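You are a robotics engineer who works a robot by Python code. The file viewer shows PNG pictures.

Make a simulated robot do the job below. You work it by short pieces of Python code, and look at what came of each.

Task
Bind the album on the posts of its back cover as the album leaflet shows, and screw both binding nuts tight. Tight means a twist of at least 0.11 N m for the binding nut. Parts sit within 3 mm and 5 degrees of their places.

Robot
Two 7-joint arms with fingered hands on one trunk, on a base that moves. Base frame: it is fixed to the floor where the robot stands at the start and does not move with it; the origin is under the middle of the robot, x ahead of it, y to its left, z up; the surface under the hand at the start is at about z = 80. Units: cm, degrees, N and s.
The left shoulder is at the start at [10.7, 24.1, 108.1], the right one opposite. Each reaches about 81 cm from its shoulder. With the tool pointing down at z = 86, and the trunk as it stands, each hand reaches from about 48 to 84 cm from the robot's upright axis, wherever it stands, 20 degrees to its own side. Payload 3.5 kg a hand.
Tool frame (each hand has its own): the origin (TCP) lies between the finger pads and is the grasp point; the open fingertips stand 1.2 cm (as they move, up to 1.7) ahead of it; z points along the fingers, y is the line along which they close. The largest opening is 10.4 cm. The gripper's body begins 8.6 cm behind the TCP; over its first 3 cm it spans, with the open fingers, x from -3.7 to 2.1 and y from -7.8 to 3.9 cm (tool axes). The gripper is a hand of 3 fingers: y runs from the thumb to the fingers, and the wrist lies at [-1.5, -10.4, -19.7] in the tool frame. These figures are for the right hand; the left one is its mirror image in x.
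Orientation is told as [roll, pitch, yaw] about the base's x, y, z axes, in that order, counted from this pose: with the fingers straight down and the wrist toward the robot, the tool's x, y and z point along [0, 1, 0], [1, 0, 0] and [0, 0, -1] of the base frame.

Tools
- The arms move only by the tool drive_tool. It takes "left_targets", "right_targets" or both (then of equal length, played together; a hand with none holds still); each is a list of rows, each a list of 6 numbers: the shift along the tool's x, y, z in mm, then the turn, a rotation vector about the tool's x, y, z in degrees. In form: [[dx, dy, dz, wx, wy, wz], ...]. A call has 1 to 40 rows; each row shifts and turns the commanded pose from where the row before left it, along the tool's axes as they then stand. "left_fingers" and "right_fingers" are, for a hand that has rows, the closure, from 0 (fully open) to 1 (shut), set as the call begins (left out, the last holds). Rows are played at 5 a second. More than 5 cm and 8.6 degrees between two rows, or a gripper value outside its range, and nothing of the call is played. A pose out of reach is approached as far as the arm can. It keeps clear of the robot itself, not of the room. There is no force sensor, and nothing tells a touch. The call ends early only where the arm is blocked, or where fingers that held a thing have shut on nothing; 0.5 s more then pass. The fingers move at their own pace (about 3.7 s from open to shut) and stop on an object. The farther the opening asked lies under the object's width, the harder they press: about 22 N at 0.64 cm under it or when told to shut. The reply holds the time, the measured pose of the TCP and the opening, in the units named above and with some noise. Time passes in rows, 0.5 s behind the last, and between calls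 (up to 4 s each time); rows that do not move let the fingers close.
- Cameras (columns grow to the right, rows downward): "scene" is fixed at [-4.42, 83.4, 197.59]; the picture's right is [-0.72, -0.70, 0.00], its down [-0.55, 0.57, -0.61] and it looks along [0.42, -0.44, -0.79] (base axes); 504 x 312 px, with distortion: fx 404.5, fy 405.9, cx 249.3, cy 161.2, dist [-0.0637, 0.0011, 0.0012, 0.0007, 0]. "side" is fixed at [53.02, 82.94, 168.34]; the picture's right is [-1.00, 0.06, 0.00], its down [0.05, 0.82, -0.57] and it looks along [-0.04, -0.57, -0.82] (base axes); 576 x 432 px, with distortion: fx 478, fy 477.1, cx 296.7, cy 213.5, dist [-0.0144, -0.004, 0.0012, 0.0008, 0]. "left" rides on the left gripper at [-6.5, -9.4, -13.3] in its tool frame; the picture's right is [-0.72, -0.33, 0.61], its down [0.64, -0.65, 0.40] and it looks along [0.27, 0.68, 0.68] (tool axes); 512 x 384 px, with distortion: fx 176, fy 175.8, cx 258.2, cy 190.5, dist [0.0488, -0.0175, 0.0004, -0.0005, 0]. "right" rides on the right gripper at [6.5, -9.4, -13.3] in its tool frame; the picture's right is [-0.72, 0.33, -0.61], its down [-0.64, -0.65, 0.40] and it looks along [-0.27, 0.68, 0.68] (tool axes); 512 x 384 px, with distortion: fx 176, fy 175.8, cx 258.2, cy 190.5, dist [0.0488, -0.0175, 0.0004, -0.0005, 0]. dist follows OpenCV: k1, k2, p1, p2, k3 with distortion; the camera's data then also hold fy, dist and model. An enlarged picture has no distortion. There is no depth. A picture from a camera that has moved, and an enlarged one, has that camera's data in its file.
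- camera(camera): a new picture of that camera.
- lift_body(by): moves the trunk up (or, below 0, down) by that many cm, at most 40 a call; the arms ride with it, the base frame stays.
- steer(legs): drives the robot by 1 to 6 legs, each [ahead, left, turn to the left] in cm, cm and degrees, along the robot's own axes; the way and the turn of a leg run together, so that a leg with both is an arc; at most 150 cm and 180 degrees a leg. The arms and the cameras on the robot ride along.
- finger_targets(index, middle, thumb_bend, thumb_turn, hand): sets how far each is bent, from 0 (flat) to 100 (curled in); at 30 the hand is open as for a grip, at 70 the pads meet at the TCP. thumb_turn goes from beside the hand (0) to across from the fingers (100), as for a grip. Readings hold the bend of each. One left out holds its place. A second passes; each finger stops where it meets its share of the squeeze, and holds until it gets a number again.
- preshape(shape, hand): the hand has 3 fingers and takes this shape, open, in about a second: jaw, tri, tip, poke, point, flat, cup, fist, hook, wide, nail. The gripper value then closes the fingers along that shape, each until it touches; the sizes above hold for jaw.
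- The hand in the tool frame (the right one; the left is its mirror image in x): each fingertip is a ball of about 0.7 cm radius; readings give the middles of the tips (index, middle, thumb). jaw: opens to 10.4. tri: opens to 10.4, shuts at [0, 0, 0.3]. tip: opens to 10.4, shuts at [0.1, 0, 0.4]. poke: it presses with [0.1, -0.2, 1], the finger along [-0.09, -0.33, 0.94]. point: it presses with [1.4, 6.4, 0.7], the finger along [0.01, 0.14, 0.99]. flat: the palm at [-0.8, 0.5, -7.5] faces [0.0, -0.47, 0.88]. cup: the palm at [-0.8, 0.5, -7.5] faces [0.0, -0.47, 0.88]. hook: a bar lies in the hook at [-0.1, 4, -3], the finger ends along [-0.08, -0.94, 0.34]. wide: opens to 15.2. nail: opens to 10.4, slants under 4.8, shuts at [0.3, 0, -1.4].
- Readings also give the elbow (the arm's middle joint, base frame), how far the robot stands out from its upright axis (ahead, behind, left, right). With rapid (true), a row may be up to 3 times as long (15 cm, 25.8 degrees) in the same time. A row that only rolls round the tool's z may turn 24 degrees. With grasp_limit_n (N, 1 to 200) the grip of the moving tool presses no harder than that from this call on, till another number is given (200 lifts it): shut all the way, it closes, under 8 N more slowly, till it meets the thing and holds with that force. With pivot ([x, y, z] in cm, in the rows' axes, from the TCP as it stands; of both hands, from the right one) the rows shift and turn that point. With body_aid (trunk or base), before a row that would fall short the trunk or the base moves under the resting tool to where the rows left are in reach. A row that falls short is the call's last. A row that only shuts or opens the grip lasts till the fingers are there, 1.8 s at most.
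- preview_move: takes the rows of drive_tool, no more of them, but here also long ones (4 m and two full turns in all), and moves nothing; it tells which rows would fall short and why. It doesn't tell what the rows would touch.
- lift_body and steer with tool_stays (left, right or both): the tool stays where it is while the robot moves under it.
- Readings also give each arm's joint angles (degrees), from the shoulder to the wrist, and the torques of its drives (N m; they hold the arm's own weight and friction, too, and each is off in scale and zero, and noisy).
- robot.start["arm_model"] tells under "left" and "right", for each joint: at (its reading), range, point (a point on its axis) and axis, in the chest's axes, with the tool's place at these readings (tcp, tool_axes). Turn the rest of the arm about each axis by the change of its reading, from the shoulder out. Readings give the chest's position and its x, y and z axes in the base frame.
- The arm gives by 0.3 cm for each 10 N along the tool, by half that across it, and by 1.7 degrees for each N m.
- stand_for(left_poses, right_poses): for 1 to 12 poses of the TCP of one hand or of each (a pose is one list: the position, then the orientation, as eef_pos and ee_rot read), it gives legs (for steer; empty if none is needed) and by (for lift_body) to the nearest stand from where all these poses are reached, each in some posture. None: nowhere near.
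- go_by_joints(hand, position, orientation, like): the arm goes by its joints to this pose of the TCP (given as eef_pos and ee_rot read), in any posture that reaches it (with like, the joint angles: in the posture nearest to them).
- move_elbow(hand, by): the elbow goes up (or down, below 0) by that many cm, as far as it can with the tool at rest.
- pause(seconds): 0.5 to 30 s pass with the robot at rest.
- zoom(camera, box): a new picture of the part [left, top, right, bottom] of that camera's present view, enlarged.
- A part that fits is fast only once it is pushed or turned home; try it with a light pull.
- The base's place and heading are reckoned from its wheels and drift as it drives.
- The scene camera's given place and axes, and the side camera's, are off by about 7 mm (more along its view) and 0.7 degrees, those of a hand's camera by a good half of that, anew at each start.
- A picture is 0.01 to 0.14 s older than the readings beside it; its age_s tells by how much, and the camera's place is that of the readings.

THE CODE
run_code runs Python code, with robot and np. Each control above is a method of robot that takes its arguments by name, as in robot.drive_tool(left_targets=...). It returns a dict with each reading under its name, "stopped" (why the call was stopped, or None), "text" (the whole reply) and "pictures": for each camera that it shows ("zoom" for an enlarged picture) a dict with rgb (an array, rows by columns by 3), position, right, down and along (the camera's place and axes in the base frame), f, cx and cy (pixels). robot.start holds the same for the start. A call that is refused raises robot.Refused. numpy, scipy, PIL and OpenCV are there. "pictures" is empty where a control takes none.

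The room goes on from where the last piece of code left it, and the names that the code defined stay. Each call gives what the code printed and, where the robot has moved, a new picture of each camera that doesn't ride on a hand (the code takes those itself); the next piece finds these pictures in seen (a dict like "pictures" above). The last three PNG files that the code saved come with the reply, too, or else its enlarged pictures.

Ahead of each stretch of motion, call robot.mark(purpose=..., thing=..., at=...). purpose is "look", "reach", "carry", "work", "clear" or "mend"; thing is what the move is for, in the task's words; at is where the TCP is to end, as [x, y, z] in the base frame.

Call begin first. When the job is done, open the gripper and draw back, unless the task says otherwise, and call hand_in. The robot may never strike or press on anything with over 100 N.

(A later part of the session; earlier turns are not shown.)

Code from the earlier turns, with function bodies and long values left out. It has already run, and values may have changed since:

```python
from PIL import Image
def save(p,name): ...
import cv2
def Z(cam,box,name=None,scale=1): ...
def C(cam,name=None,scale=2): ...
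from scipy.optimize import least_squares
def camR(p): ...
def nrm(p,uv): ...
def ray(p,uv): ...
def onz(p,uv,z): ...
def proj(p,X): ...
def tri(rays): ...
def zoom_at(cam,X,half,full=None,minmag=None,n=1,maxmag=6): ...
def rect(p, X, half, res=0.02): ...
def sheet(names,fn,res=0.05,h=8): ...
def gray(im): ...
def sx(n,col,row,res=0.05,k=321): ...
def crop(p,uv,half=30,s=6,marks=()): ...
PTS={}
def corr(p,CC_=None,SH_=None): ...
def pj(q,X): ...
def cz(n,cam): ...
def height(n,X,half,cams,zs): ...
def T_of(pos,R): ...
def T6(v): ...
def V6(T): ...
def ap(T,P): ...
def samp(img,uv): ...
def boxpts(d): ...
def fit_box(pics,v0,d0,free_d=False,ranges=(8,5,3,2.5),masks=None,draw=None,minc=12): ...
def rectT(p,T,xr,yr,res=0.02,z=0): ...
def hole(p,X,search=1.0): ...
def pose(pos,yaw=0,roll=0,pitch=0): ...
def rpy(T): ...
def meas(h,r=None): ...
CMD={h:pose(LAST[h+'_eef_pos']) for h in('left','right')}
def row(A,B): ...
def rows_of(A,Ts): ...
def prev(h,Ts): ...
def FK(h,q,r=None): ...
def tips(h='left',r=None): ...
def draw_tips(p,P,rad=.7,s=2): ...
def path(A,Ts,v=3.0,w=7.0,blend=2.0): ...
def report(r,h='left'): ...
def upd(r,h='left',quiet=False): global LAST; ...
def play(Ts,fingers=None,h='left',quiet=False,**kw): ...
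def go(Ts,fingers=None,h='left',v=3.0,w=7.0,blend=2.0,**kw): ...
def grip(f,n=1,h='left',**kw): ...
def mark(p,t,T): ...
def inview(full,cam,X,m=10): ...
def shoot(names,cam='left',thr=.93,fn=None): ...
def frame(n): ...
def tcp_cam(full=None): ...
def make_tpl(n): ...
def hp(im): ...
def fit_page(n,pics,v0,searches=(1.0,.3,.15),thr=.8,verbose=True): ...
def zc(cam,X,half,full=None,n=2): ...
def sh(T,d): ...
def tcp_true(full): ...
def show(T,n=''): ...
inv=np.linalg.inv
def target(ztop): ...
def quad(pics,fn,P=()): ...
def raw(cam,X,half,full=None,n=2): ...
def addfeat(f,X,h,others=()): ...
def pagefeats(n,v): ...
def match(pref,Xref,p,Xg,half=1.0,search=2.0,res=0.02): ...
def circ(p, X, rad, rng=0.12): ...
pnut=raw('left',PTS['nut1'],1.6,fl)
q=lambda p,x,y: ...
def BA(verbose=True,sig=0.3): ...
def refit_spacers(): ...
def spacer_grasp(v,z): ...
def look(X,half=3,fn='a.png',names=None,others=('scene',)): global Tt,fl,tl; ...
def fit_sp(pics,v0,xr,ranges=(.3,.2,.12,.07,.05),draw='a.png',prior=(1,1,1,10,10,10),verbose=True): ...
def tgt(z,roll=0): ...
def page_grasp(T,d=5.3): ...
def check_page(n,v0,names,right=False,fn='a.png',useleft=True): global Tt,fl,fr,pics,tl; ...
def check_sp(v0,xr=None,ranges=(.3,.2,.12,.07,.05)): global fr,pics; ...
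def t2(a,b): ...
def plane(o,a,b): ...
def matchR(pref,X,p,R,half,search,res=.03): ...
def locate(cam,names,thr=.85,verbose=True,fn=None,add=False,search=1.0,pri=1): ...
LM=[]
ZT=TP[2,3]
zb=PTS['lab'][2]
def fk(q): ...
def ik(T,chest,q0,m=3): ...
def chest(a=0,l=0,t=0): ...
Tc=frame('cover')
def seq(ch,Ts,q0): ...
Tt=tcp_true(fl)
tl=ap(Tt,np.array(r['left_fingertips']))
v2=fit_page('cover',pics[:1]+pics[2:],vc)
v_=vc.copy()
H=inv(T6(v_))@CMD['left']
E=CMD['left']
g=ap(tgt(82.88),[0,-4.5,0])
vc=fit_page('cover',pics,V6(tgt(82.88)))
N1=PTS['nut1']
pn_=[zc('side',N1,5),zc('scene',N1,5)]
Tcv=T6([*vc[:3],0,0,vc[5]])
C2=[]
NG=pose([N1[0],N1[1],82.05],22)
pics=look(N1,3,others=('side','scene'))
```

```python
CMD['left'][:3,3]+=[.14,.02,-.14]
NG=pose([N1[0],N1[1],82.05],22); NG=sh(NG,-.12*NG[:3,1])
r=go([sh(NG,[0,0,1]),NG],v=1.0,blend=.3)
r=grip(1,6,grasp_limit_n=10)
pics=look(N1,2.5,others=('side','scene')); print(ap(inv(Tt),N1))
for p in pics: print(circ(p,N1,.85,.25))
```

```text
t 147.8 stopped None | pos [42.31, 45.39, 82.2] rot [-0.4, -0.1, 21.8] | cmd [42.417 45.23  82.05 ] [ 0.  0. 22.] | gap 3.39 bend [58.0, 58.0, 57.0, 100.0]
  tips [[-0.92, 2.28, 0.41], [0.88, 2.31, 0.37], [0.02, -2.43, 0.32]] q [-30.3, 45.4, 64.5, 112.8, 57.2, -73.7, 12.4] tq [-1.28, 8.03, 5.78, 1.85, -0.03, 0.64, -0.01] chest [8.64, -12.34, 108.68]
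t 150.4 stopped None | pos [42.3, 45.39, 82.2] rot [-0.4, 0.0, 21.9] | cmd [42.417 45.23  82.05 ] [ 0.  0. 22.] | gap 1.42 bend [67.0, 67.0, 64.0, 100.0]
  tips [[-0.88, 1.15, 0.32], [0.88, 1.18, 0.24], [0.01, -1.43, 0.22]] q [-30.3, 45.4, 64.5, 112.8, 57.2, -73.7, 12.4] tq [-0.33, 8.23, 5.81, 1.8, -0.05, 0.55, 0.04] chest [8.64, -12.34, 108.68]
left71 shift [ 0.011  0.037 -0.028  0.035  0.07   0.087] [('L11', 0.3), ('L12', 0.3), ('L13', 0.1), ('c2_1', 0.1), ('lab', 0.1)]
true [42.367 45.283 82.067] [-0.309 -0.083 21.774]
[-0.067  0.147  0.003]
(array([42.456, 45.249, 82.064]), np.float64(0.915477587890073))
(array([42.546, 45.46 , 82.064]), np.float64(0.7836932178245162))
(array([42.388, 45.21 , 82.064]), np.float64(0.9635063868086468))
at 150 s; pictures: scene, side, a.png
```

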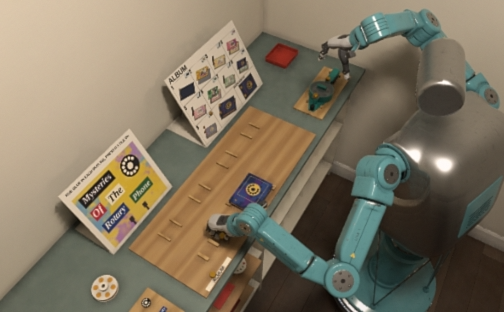

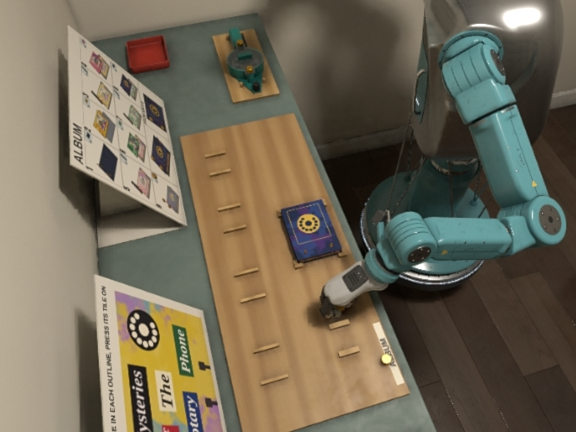

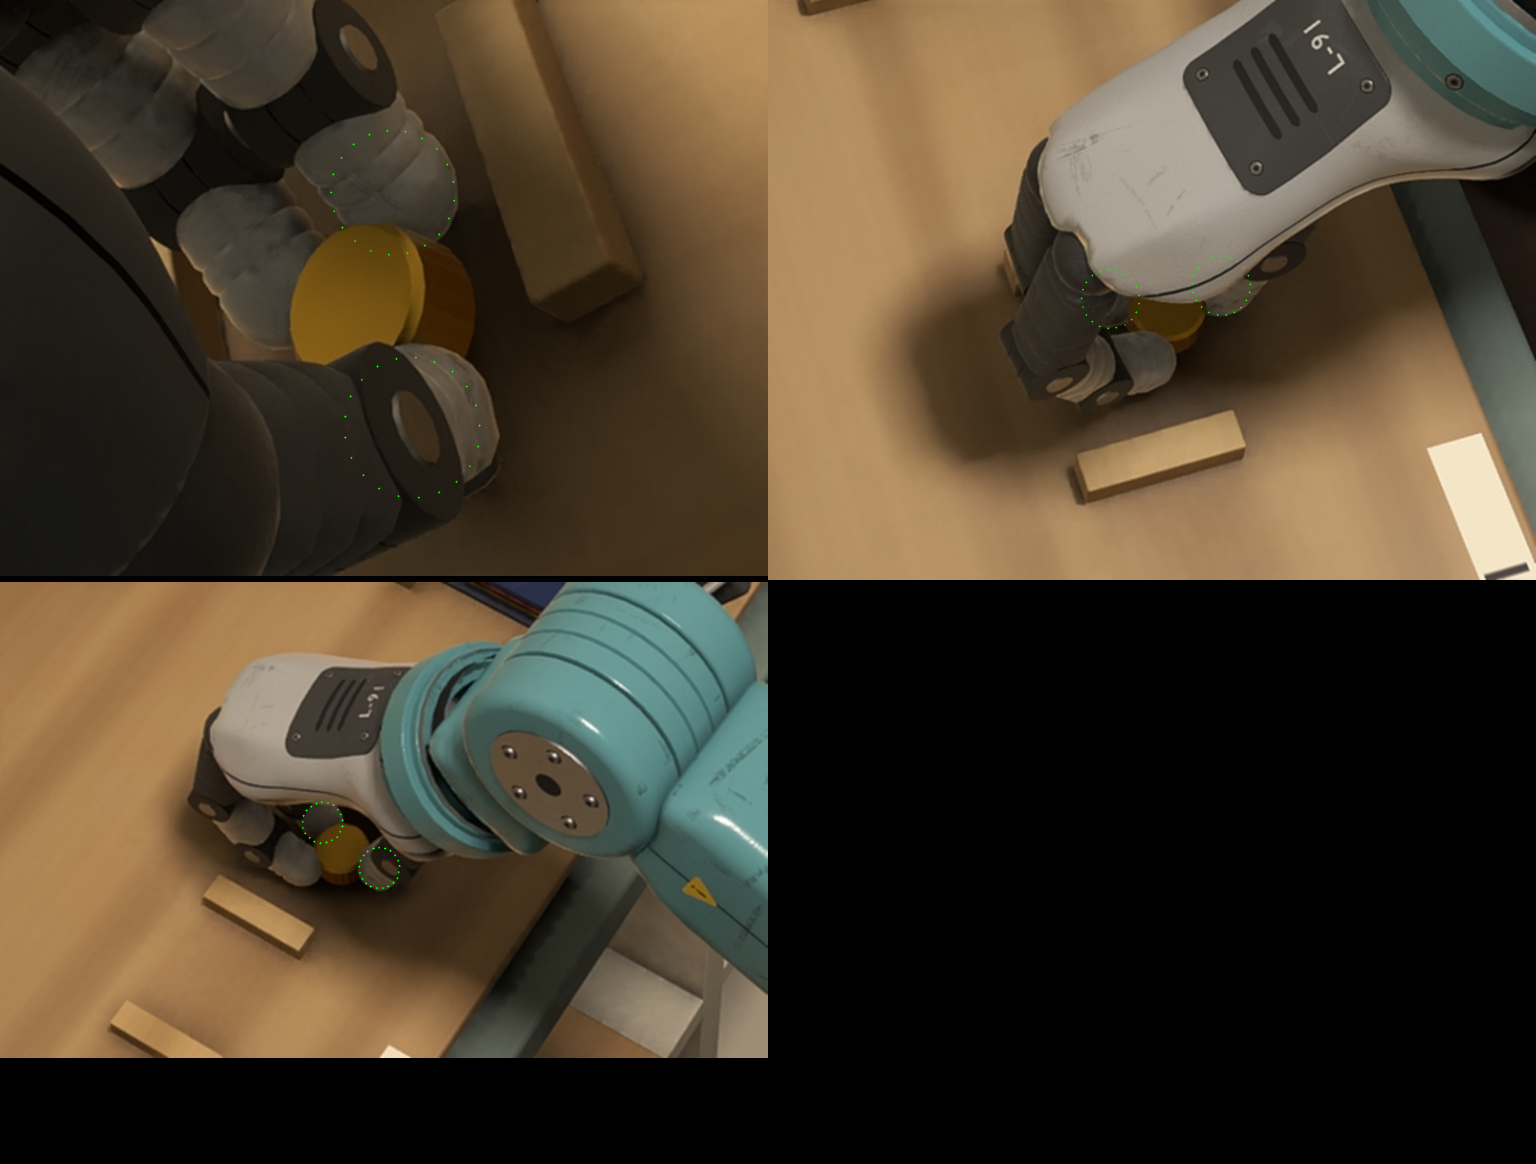

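```python
def fit_nut(pics,v0,ranges=(.2,.12,.07,.045),draw='a.png',occl=None,prior=(1,1,1,8,8)):
    v=np.array(v0,float); ims=[p['rgb'].astype(float) for p in pics]; TT=lambda x:T6([*x,0])
    for rgc in ranges:
        data=[];T=TT(v)
        for k,(p,im) in enumerate(zip(pics,ims)):
            sc=p['f']/np.linalg.norm(v[:3]-p['position']); rg=max(rgc*sc,2.0); o=ap(inv(T),p['position']); a0=np.arctan2(o[1],o[0]); cand=[]
            for a in np.arange(-np.pi,np.pi,.1):
                e=np.array([np.cos(a+a0),np.sin(a+a0),0]); tg=np.array([-e[1],e[0],0])
                if abs(a)>1.65: cand.append((.94*e-[0,0,.085],tg,e,0))
                elif abs(a)<1.45:
                    cand.append((.95*e-[0,0,1.28],tg,e,0))
                    if rgc<.1 and sc>35: cand.append((.855*e,tg,e,1))
            for sg in(-1,1):
                a=sg*np.arccos(.95/np.hypot(*o[:2])); e=np.array([np.cos(a+a0),np.sin(a+a0),0])
                for z in np.arange(.2,1.2,.1): cand.append((.955*e-[0,0,z],np.array([0,0,1.]),e,0))
            for X,tg,e,kind in cand:
                W=ap(T,X); q=pj(p,W); t_=pj(p,ap(T,X+.01*tg))-q; n=np.array([t_[1],-t_[0]])/np.linalg.norm(t_)
                if n@(pj(p,ap(T,X+.01*e))-q)<0: n=-n
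                if occl is not None:
                    d=p['position']-W; d/=np.linalg.norm(d); u=(occl-W)@d
                    if ((u>0)&(np.linalg.norm(occl-W-u[:,None]*d,axis=1)<.78)).any(): continue
                s=np.arange(-rg-.75,rg+.76,.25); pr_=samp(im,q+s[:,None]*n)
                if kind==0: lum=pr_[:,0]-1.8*pr_[:,2]; g=lum[:-6]-lum[6:]
                else: lum=pr_[:,0]+pr_[:,1]; g=abs(lum[:-6]-lum[6:])
                m=np.argmax(g)
                if g[m]<6 or m==0 or m==len(g)-1: continue
                w=np.clip(g-0.6*g[m],0,None)*(abs(np.arange(len(g))-m)<8); Q=q+n*(w@s[3:-3]/w.sum())
                c=samp(im,(Q-2.5*n)[None])[0]
                if c[2]>.42*c[0]: continue
                data.append((k,X,n,Q))
        K=np.array([d[0] for d in data]);X=np.array([d[1] for d in data]);N=np.array([d[2] for d in data]);Q=np.array([d[3] for d in data])
        def res(x):
            W=ap(TT(x),X); U=np.zeros((len(X),2))
            for k,p in enumerate(pics): U[K==k]=pj(p,W[K==k])
            return np.r_[((U-Q)*N).sum(1),(x-v0)/np.array(prior)*.3]
        s=least_squares(res,v,loss='cauchy',f_scale=.5 if rgc<.1 else 1.5); v=s.x
    print('nut top',v,'bottom',ap(TT(v),[0,0,-1.28]),'n',[int((K==k).sum()) for k in range(len(pics))],'res',[float(np.median(abs(s.fun[:-5][K==k])).round(2)) for k in range(len(pics)) if (K==k).any()],'sd',.3*np.sqrt(np.diag(np.linalg.pinv(s.jac.T@s.jac))))
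    if draw:
        out=[]
        for k,p in enumerate(pics):
            c=pj(p,ap(TT(v),[0,0,-.9])); hf=2.6*p['f']/np.linalg.norm(v[:3]-p['position']); sc=280/hf
            im=cv2.warpAffine(p['rgb'].astype(np.uint8),np.array([[1/sc,0,c[0]-hf],[0,1/sc,c[1]-hf]]),(560,560),flags=cv2.INTER_CUBIC|cv2.WARP_INVERSE_MAP)
            im=(255*(im/255.)**.7).astype(np.uint8)
            f=lambda q:tuple(int(round(a)) for a in (q-c+hf)*sc)
            for q in Q[K==k]: cv2.circle(im,f(q),1,(0,255,0),-1)
            for a in np.arange(0,6.28,.25):
                for r_,z in((.855,0),(.95,-1.28)): cv2.circle(im,f(pj(p,ap(TT(v),[r_*np.cos(a),r_*np.sin(a),z]))),1,(255,0,0),-1)
            for n_ in('ptF','ptN'): cv2.drawMarker(im,f(pj(p,PTS[n_])),(255,0,255),cv2.MARKER_CROSS,7,1)
            out.append(im)
        Image.fromarray(np.hstack(out)).save(draw)
    return v
def occ(): return np.vstack([tl,tl-Tt[:3,2]*.8+(tl-tl.mean(0))*.25])
vn=fit_nut(pics,[*N1,0,0],occl=occ(),draw='b.png'); nt=ap(inv(Tt),vn[:3]); print('in tool',nt)
def nutpose(P,yaw,ztop,nt): T=pose([P[0],P[1],ztop],yaw); return sh(T,-T[:3,:3]@nt)
PF_=PTS['ptF']; E=nutpose(PF_,105,ZT+1.28+.45,nt)
mark('carry','binding nut',sh(E,[0,0,-1]))
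r=play([sh(NG,[0,0,z]) for z in(.4,1.1,2.0)]+path(sh(NG,[0,0,2.0]),[pose([43,44,86.1],32),sh(E,[0,0,.7]),E],v=1.6,w=7,blend=.8))
def check_nut(v0,draw='a.png',**kw):
    global pics
    pics=look(np.array(v0[:3])-[0,0,.7],2.6,others=('side','scene'),fn='c.png')
    v=fit_nut(pics,v0,occl=occ(),draw=draw,**kw); print('in tool',ap(inv(Tt),v[:3]),'axis',np.degrees(Tt[:3,:3].T@T6([*v,0])[:3,2])[:2]); return v
vn=check_nut([PF_[0],PF_[1],ZT+1.73,0,0]); print(PF_)
```

```text
nut top [42.416 45.241 82.195 -4.162  0.142] bottom [42.413 45.148 80.918] n [51, 17, 45] res [0.3, 0.69, 0.39] sd [0.004 0.004 0.006 0.14  0.209]
in tool [-0.057  0.031 -0.128]
t 154.4 stopped None | pos [48.1, 33.5, 85.51] rot [0.0, 0.1, 105.2] | cmd [48.201 33.364 85.357] [  0.   0. 105.] | gap 1.43 bend [67.0, 67.0, 64.0, 100.0]
  tips [[-0.88, 1.15, 0.32], [0.88, 1.18, 0.24], [0.04, -1.31, 0.21]] q [-25.9, 105.3, 26.2, 112.8, 74.9, -102.9, 146.3] tq [8.11, 7.4, 5.39, -1.05, -0.46, -0.53, -0.01] chest [8.62, -12.33, 108.71]
left72 shift [-0.032 -0.008  0.086 -0.046  0.01  -0.025] [('c2_0', 0.1), ('c2_1', 0.0), ('c2_4', 0.0)]
true [48.095 33.365 85.46 ] [ -0.02    0.004 105.137]
nut top [48.31  33.271 85.484 16.336 17.156] bottom [47.948 33.631 84.31 ] n [46, 0, 20] res [0.46, 0.28] sd [0.006 0.006 0.008 0.396 0.324]
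in tool [-0.183 -0.147 -0.024] axis [-11.465 -19.795]
[48.248 33.408 83.755]
at 154 s; pictures: scene, side, b.png, c.png, a.png
```

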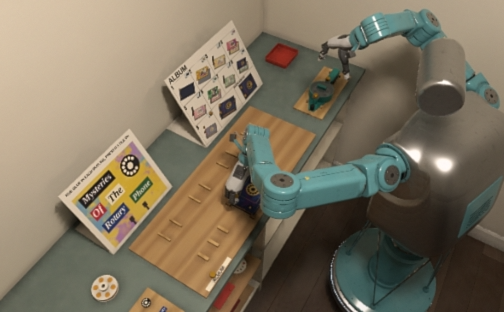

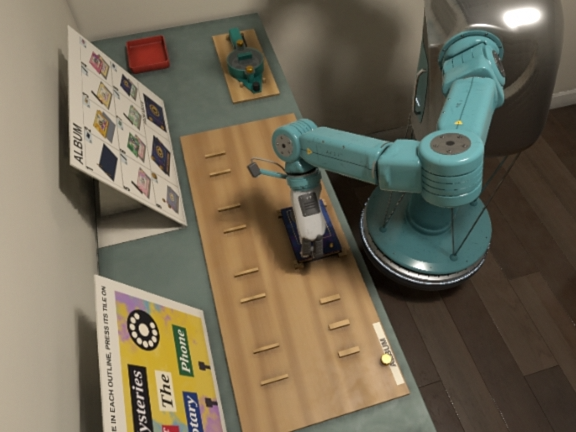

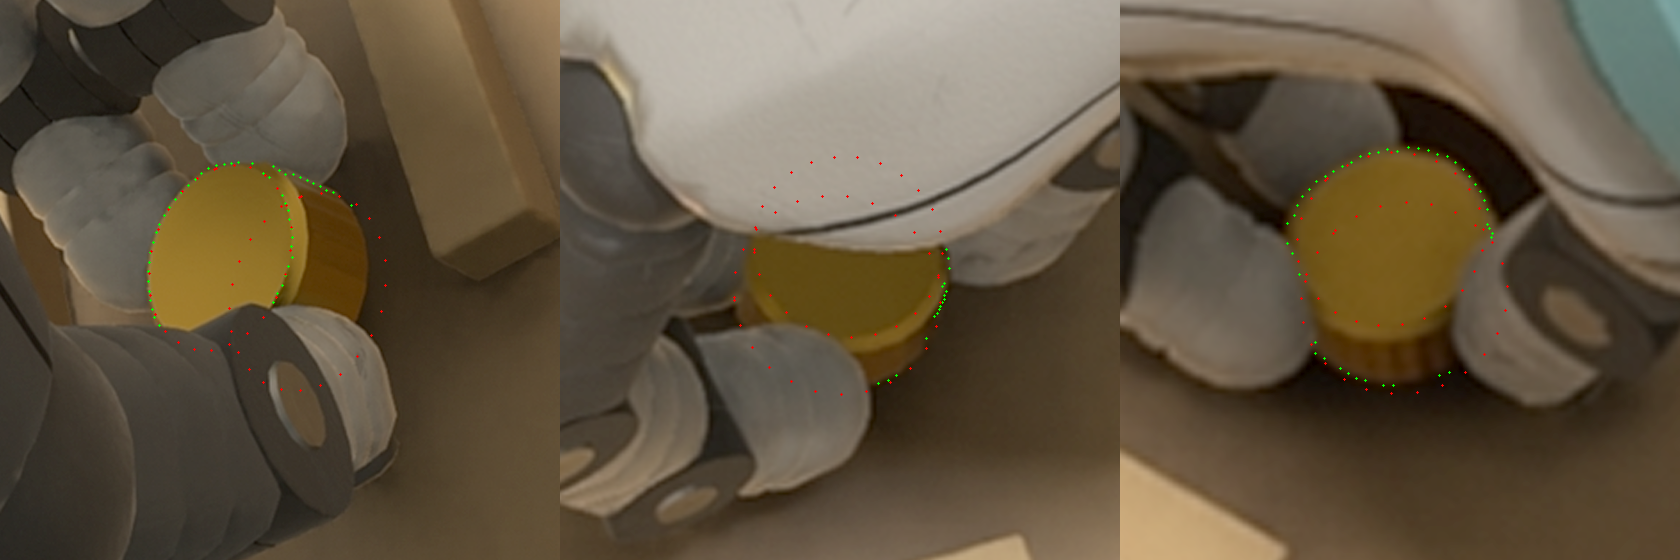

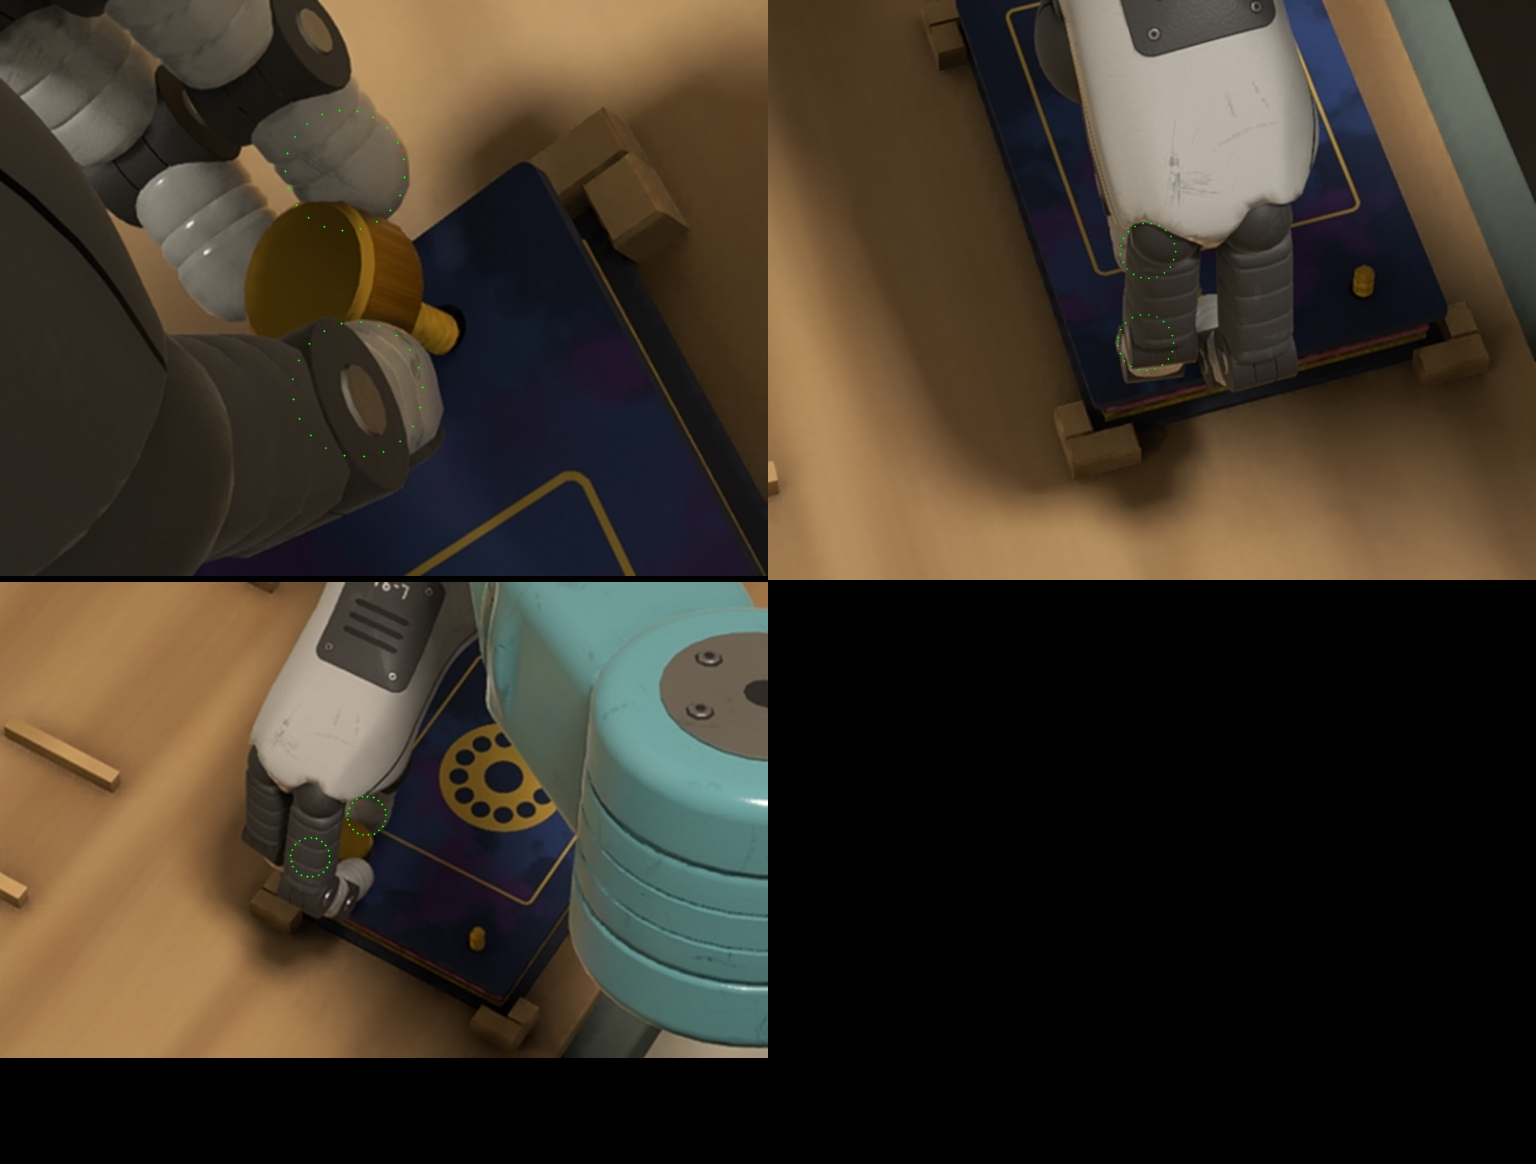

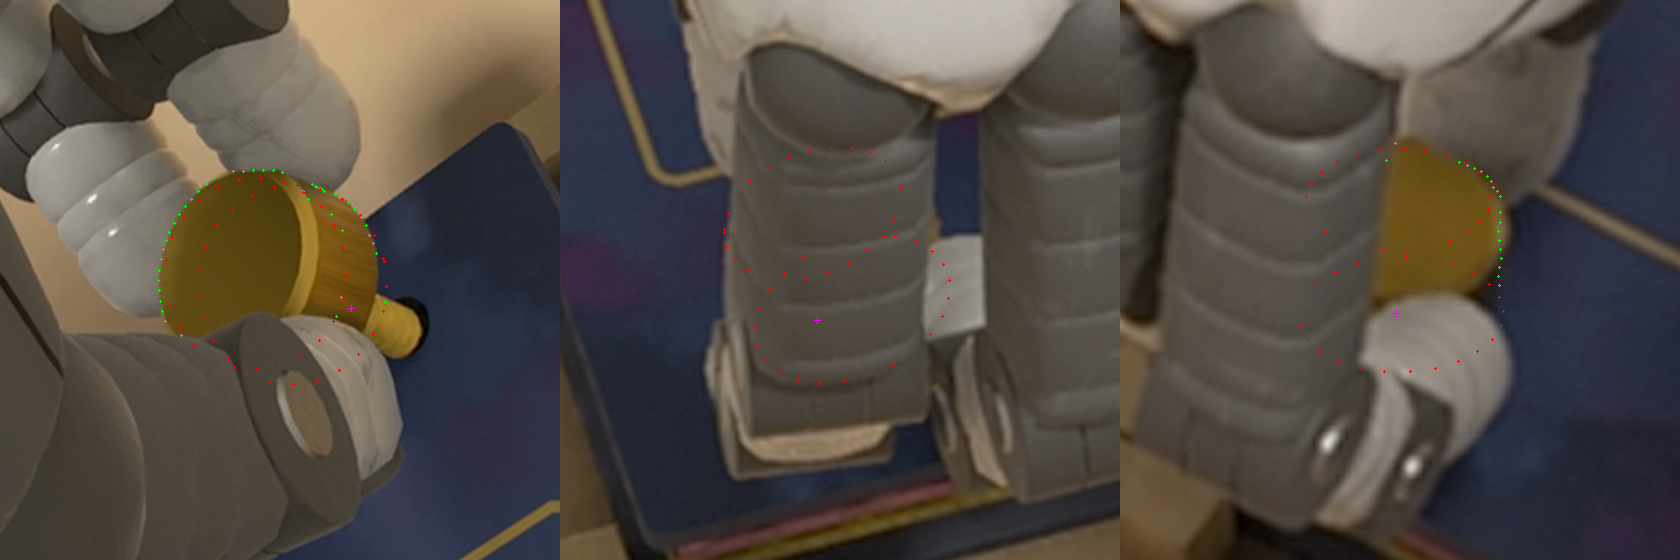

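```python
NM=dict(rt=.855,rs=.945,zc=.085,zb=1.06)
def fit_nut(pics,v0,ranges=(.15,.1,.07,.045),draw='a.png',occl=None,prior=(1,1,1,8,8),free=False):
    v=np.array(v0,float); ims=[p['rgb'].astype(float) for p in pics]; TT=lambda x:T6([*x[:5],0]); m0=np.array(list(NM.values()))
    def pt(m,e,kind,t):
        r_=np.where(kind==0,m[0],m[1]); z=np.where(kind==0,0,m[2]+(m[3]-m[2])*t); return e*r_[...,None]-np.array([0,0,1.])*z[...,None]
    for rgc in ranges:
        data=[];T=TT(v)
        for k,(p,im) in enumerate(zip(pics,ims)):
            sc=p['f']/np.linalg.norm(v[:3]-p['position']); rg=max(rgc*sc,2.0); o=ap(inv(T),p['position']); a0=np.arctan2(o[1],o[0]); cand=[]
            for a in np.arange(-np.pi,np.pi,.08):
                e=np.array([np.cos(a+a0),np.sin(a+a0),0]); tg=np.array([-e[1],e[0],0])
                if abs(a)>1.65: cand.append((e,1,0,tg,0))
                elif abs(a)<1.45:
                    cand.append((e,1,1,tg,0))
                    if sc>35 and abs(a)<1.25:
                        cand.append((e,1,0,tg,2))
                        if rgc<.08: cand.append((e,0,0,tg,1))
            for sg in(-1,1):
                a=sg*np.arccos(.95/np.hypot(*o[:2])); e=np.array([np.cos(a+a0),np.sin(a+a0),0])
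                for t in np.arange(.1,1,.08): cand.append((e,1,t,np.array([0,0,1.]),0))
            for e,kd,t,tg,kind in cand:
                X=pt(m0,e,np.array(kd),np.array(t)); W=ap(T,X); q=pj(p,W); t_=pj(p,ap(T,X+.01*tg))-q; n=np.array([t_[1],-t_[0]])/np.linalg.norm(t_)
                if n@(pj(p,ap(T,X+.01*e))-q)<0: n=-n
                if occl is not None:
                    d=p['position']-W; d/=np.linalg.norm(d); u=(occl-W)@d
                    if ((u>0)&(np.linalg.norm(occl-W-u[:,None]*d,axis=1)<.78)).any(): continue
                s=np.arange(-rg-.75,rg+.76,.25); pr_=samp(im,q+s[:,None]*n)
                if kind==0: lum=100*(pr_[:,0]-pr_[:,2])/(pr_[:,0]+pr_[:,2]+20); g=lum[:-6]-lum[6:]
                elif kind==1: lum=pr_[:,0]+pr_[:,1]; g=abs(lum[:-6]-lum[6:])*(s[3:-3]<2.5)
                else: lum=pr_[:,1]; g=lum[:-6]-lum[6:]
                m=np.argmax(g)
                if g[m]<5 or m==0 or m==len(g)-1: continue
                w=np.clip(g-0.6*g[m],0,None)*(abs(np.arange(len(g))-m)<8); Q=q+n*(w@s[3:-3]/w.sum())
                c=samp(im,(Q-2.5*n)[None])[0]
                if c[2]>.42*c[0]: continue
                data.append((k,e,kd,t,n,Q))
        K,E_,KD,T_,N,Q=[np.array([d[i] for d in data]) for i in range(6)]
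        def res(x):
            W=ap(TT(x),pt(x[5:] if free else m0,E_,KD,T_)); U=np.zeros((len(K),2))
            for k,p in enumerate(pics): U[K==k]=pj(p,W[K==k])
            return np.r_[((U-Q)*N).sum(1),(x[:5]-v0)/np.array(prior)*.3]
        s=least_squares(res,np.r_[v,m0] if free else v,loss='soft_l1' if free else 'cauchy',f_scale=.5 if rgc<.1 else 1.5); v=s.x[:5]
        if free: m0=s.x[5:]
    if free: NM.update(zip(NM,m0)); print(NM)
    print('nut top',v,'bottom',ap(TT(v),[0,0,-1.28]),'n',[int((K==k).sum()) for k in range(len(pics))],'res',[float(np.median(abs(s.fun[:-5][K==k])).round(2)) for k in range(len(pics)) if (K==k).any()],'sd',.3*np.sqrt(np.diag(np.linalg.pinv(s.jac.T@s.jac))))
    if draw:
        out=[]
        for k,p in enumerate(pics):
            c=pj(p,ap(TT(v),[0,0,-.9])); hf=2.2*p['f']/np.linalg.norm(v[:3]-p['position']); sc=280/hf
            im=cv2.warpAffine(p['rgb'].astype(np.uint8),np.array([[1/sc,0,c[0]-hf],[0,1/sc,c[1]-hf]]),(560,560),flags=cv2.INTER_CUBIC|cv2.WARP_INVERSE_MAP)
            im=(255*(im/255.)**.7).astype(np.uint8)
            f=lambda q:tuple(int(round(a)) for a in (q-c+hf)*sc)
            for q in Q[K==k]: cv2.circle(im,f(q),1,(0,255,0),-1)
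            for a in np.arange(0,6.28,.25):
                for r_,z in((m0[0],0),(m0[1],-m0[3])): cv2.circle(im,f(pj(p,ap(TT(v),[r_*np.cos(a),r_*np.sin(a),z]))),1,(255,0,0),-1)
            for n_ in('ptF','ptN'): cv2.drawMarker(im,f(pj(p,PTS[n_])),(255,0,255),cv2.MARKER_CROSS,7,1)
            out.append(im)
        Image.fromarray(np.hstack(out)).save(draw)
    return v
fit_nut([corr(pnut),cz('nut1','left')]+pn_,[*N1,0,0],free=True,prior=(.1,.1,.02,.01,.01),draw='b.png')
vn=fit_nut(pics[:1],[*ap(Tt,nt),0,0],occl=occ(),prior=(.03,.03,.05,8,8)); print('in tool',ap(inv(Tt),vn[:3]),nt)
```

```text
{'rt': np.float64(-40582.00786871863), 'rs': np.float64(0.9533838156545495), 'zc': np.float64(0.12517135486112674), 'zb': np.float64(1.044732416597816)}
nut top [42.537 45.28  82.064  0.002  0.004] bottom [42.537 45.28  80.784] n [115, 97, 91, 95] res [0.64, 0.26, 0.49, 0.44] sd [0.002 0.001 0.02  0.01  0.01  0.    0.001 0.02  0.02 ]
nut top [48.003 33.524 85.423 -0.055 -2.83 ] bottom [48.067 33.523 84.144] n [69] res [0.24] sd [0.014 0.013 0.023 0.231 0.134]
in tool [0.047 0.177 0.037] [-0.057  0.031 -0.128]
at 154 s; pictures: a.png
```

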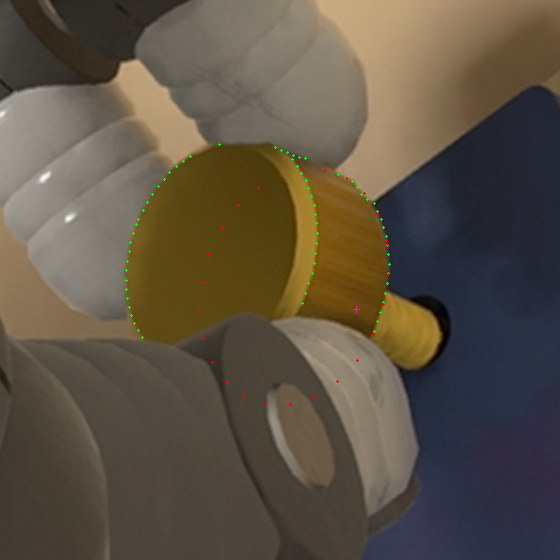

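```python
NM.update(rt=.855,zc=.1,zb=1.05,rs=.948)
fit_nut([corr(pnut),cz('nut1','left')]+pn_,[*N1,0,0],ranges=(.06,.045,.04),free=True,prior=(.1,.1,.02,.01,.01),draw='b.png')
for ps_,pri in((pics[:1],(.003,.003,.005,8,8)),(pics[:1],(.3,.3,.3,8,8)),([pics[0],pics[2]],(.3,.3,.3,8,8))):
    vn=fit_nut(ps_,[*ap(Tt,[0,.108,-.06]),0,0],ranges=(.1,.07,.045),occl=occ(),prior=pri); print('in tool',ap(inv(Tt),vn[:3]))
```

```text
{'rt': np.float64(0.850726173013021), 'rs': np.float64(0.9533542113811937), 'zc': np.float64(0.10947248882894403), 'zb': np.float64(1.0286971421663185)}
nut top [42.537 45.28  82.048 -0.001  0.004] bottom [42.537 45.28  80.768] n [144, 97, 92, 96] res [0.42, 0.26, 0.5, 0.44] sd [0.002 0.001 0.007 0.01  0.01  0.002 0.001 0.007 0.008]
nut top [48.064 33.468 85.504 -0.363 -3.02 ] bottom [48.132 33.46  84.226] n [94] res [0.2] sd [0.003 0.003 0.005 0.15  0.099]
in tool [ 0.003  0.107 -0.045]
nut top [47.994 33.533 85.39   0.025 -2.77 ] bottom [48.056 33.534 84.112] n [86] res [0.19] sd [0.013 0.012 0.021 0.173 0.113]
in tool [0.053 0.188 0.069]
nut top [48.065 33.464 85.507 -0.35  -3.053] bottom [48.133 33.457 84.229] n [95, 31] res [0.23, 0.82] sd [0.005 0.005 0.009 0.154 0.105]
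in tool [ 0.003  0.104 -0.047]
at 154 s; pictures: a.png
```

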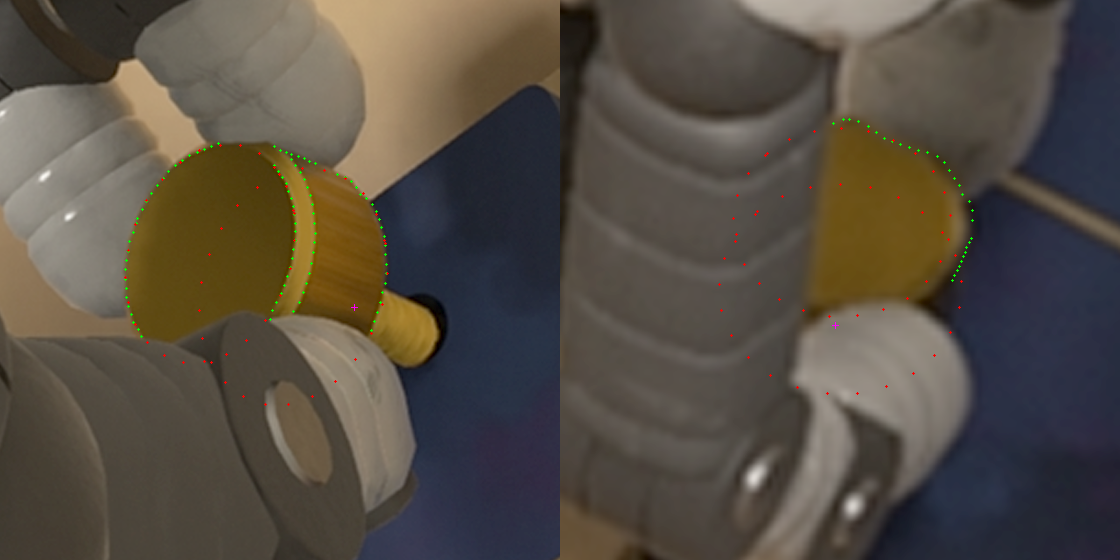

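```python
def nutT(P,ztop,yaw=0): return T6([P[0],P[1],ztop,0,0,yaw])
v_=vn.copy(); v_[3:]*=.85
HN=inv(T6([*v_,0]))@CMD['left']; NH=1.28
r=play([nutT(PF_,ZT+NH+z)@HN for z in(.35,.22,.1,-.02,-.15,-.3)])
nt=np.array([0.003,.105,-.047])
def check_nut(draw='a.png',pri=(.02,.02,.03,8,8),cams=(0,),dz=0):
    global pics
    pics=look(ap(CMD['left'],[0,0,.7]),2.6,others=('side','scene'),fn='c.png')
    v=fit_nut([pics[i] for i in cams],[*ap(Tt,nt+[0,0,dz]),0,0],occl=occ(),draw=draw,prior=pri); print('in tool',ap(inv(Tt),v[:3]),'axis',np.degrees(Tt[:3,:3].T@T6([*v,0])[:3,2])[:2]); return v
vn=check_nut(pri=(.005,.005,.1,8,8)); print(PF_,ZT+NH-.3)
```

```text
t 156.0 stopped None | pos [48.45, 33.44, 84.67] rot [2.3, -0.8, 105.2] | cmd [48.376 33.309 84.579] [  2.43   -0.959 104.986] | gap 1.43 bend [67.0, 67.0, 64.0, 100.0]
  tips [[-0.88, 1.15, 0.32], [0.88, 1.18, 0.24], [0.04, -1.32, 0.21]] q [-29.4, 108.6, 26.4, 110.1, 77.2, -101.0, 145.7] tq [7.68, 7.38, 5.41, -1.35, -0.47, -0.34, 0.09] chest [8.62, -12.34, 108.71]
left73 shift [-0.09   0.025  0.036 -0.004 -0.069  0.057] [('c2_0', 0.0), ('c2_1', 0.1), ('c2_4', 0.1)]
true [48.3   33.33  84.679] [  2.282  -0.975 105.051]
nut top [48.269 33.43  84.739 -0.263  0.616] bottom [48.255 33.424 83.459] n [95] res [0.19] sd [0.004 0.004 0.006 0.16  0.101]
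in tool [ 0.006  0.105 -0.058] axis [1.618 1.069]
[48.248 33.408 83.755] 84.7348438113317
at 156 s; pictures: scene, side, c.png, a.png
```

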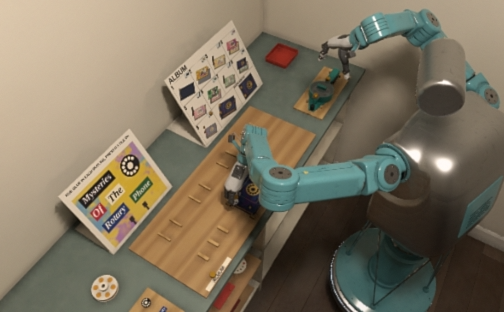

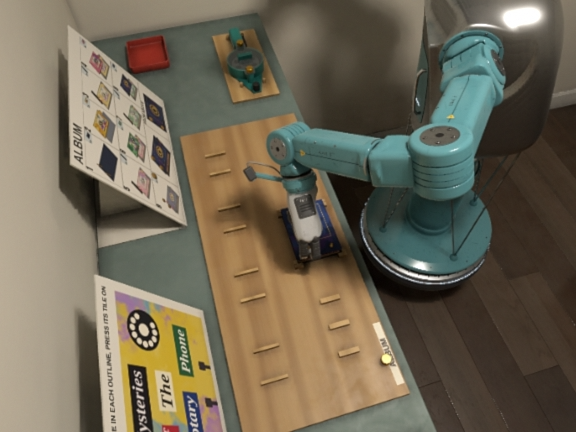

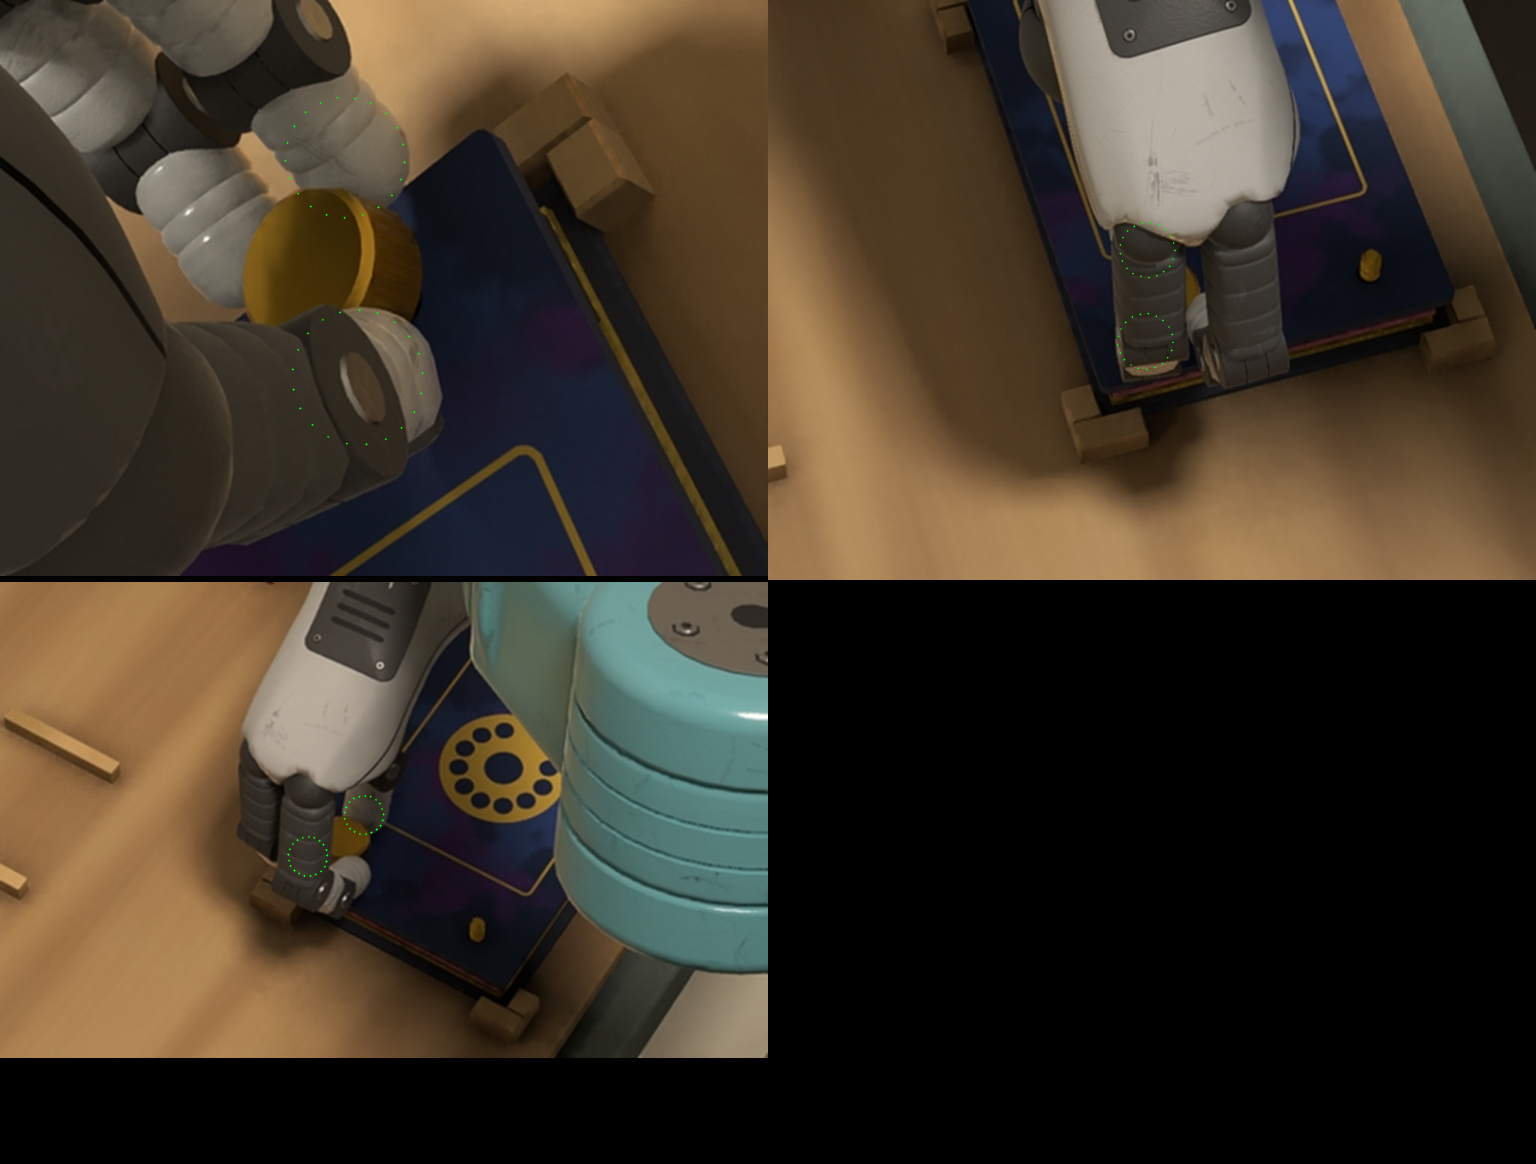

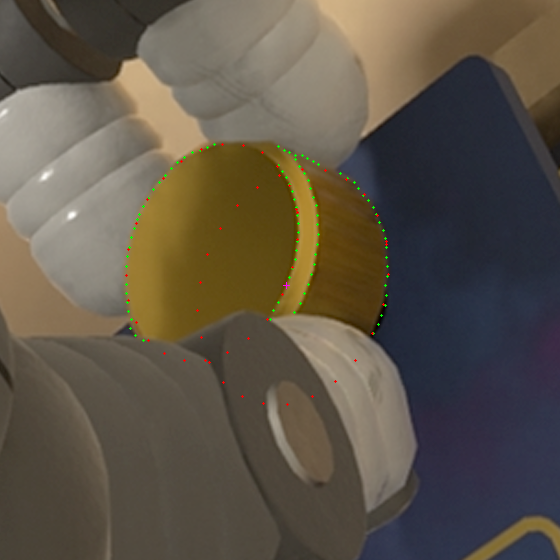

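```python
E=CMD['left'].copy()
r=play([sh(E,[-.01,-.015,-z]) for z in(.1,.2,.3)])
vn=check_nut(pri=(.005,.005,.1,8,8)); print(PF_,ZT+NH-.6)
```

```text
t 156.9 stopped None | pos [48.41, 33.51, 84.34] rot [2.3, -0.8, 105.2] | cmd [48.366 33.294 84.279] [  2.43   -0.959 104.986] | gap 1.36 bend [67.0, 67.0, 64.0, 100.0]
  tips [[-0.83, 1.2, 0.31], [0.88, 1.18, 0.24], [0.02, -1.34, 0.15]] q [-29.7, 108.6, 26.3, 110.1, 77.1, -100.6, 146.0] tq [7.88, 8.04, 5.43, -1.51, -0.38, -0.41, 0.11] chest [8.63, -12.34, 108.71]
left74 shift [-0.163 -0.096  0.019 -0.012 -0.075  0.118] [('c2_0', 0.0), ('c2_1', 0.1), ('c2_4', 0.1)]
true [48.278 33.327 84.44 ] [  2.293  -1.005 105.156]
nut top [48.221 33.429 84.475  0.134 -0.095] bottom [48.223 33.432 83.195] n [92] res [0.16] sd [0.006 0.005 0.008 0.161 0.094]
in tool [ 0.03   0.113 -0.032] axis [2.419 0.901]
[48.248 33.408 83.755] 84.4348438113317
at 157 s; pictures: scene, side, c.png, a.png
```

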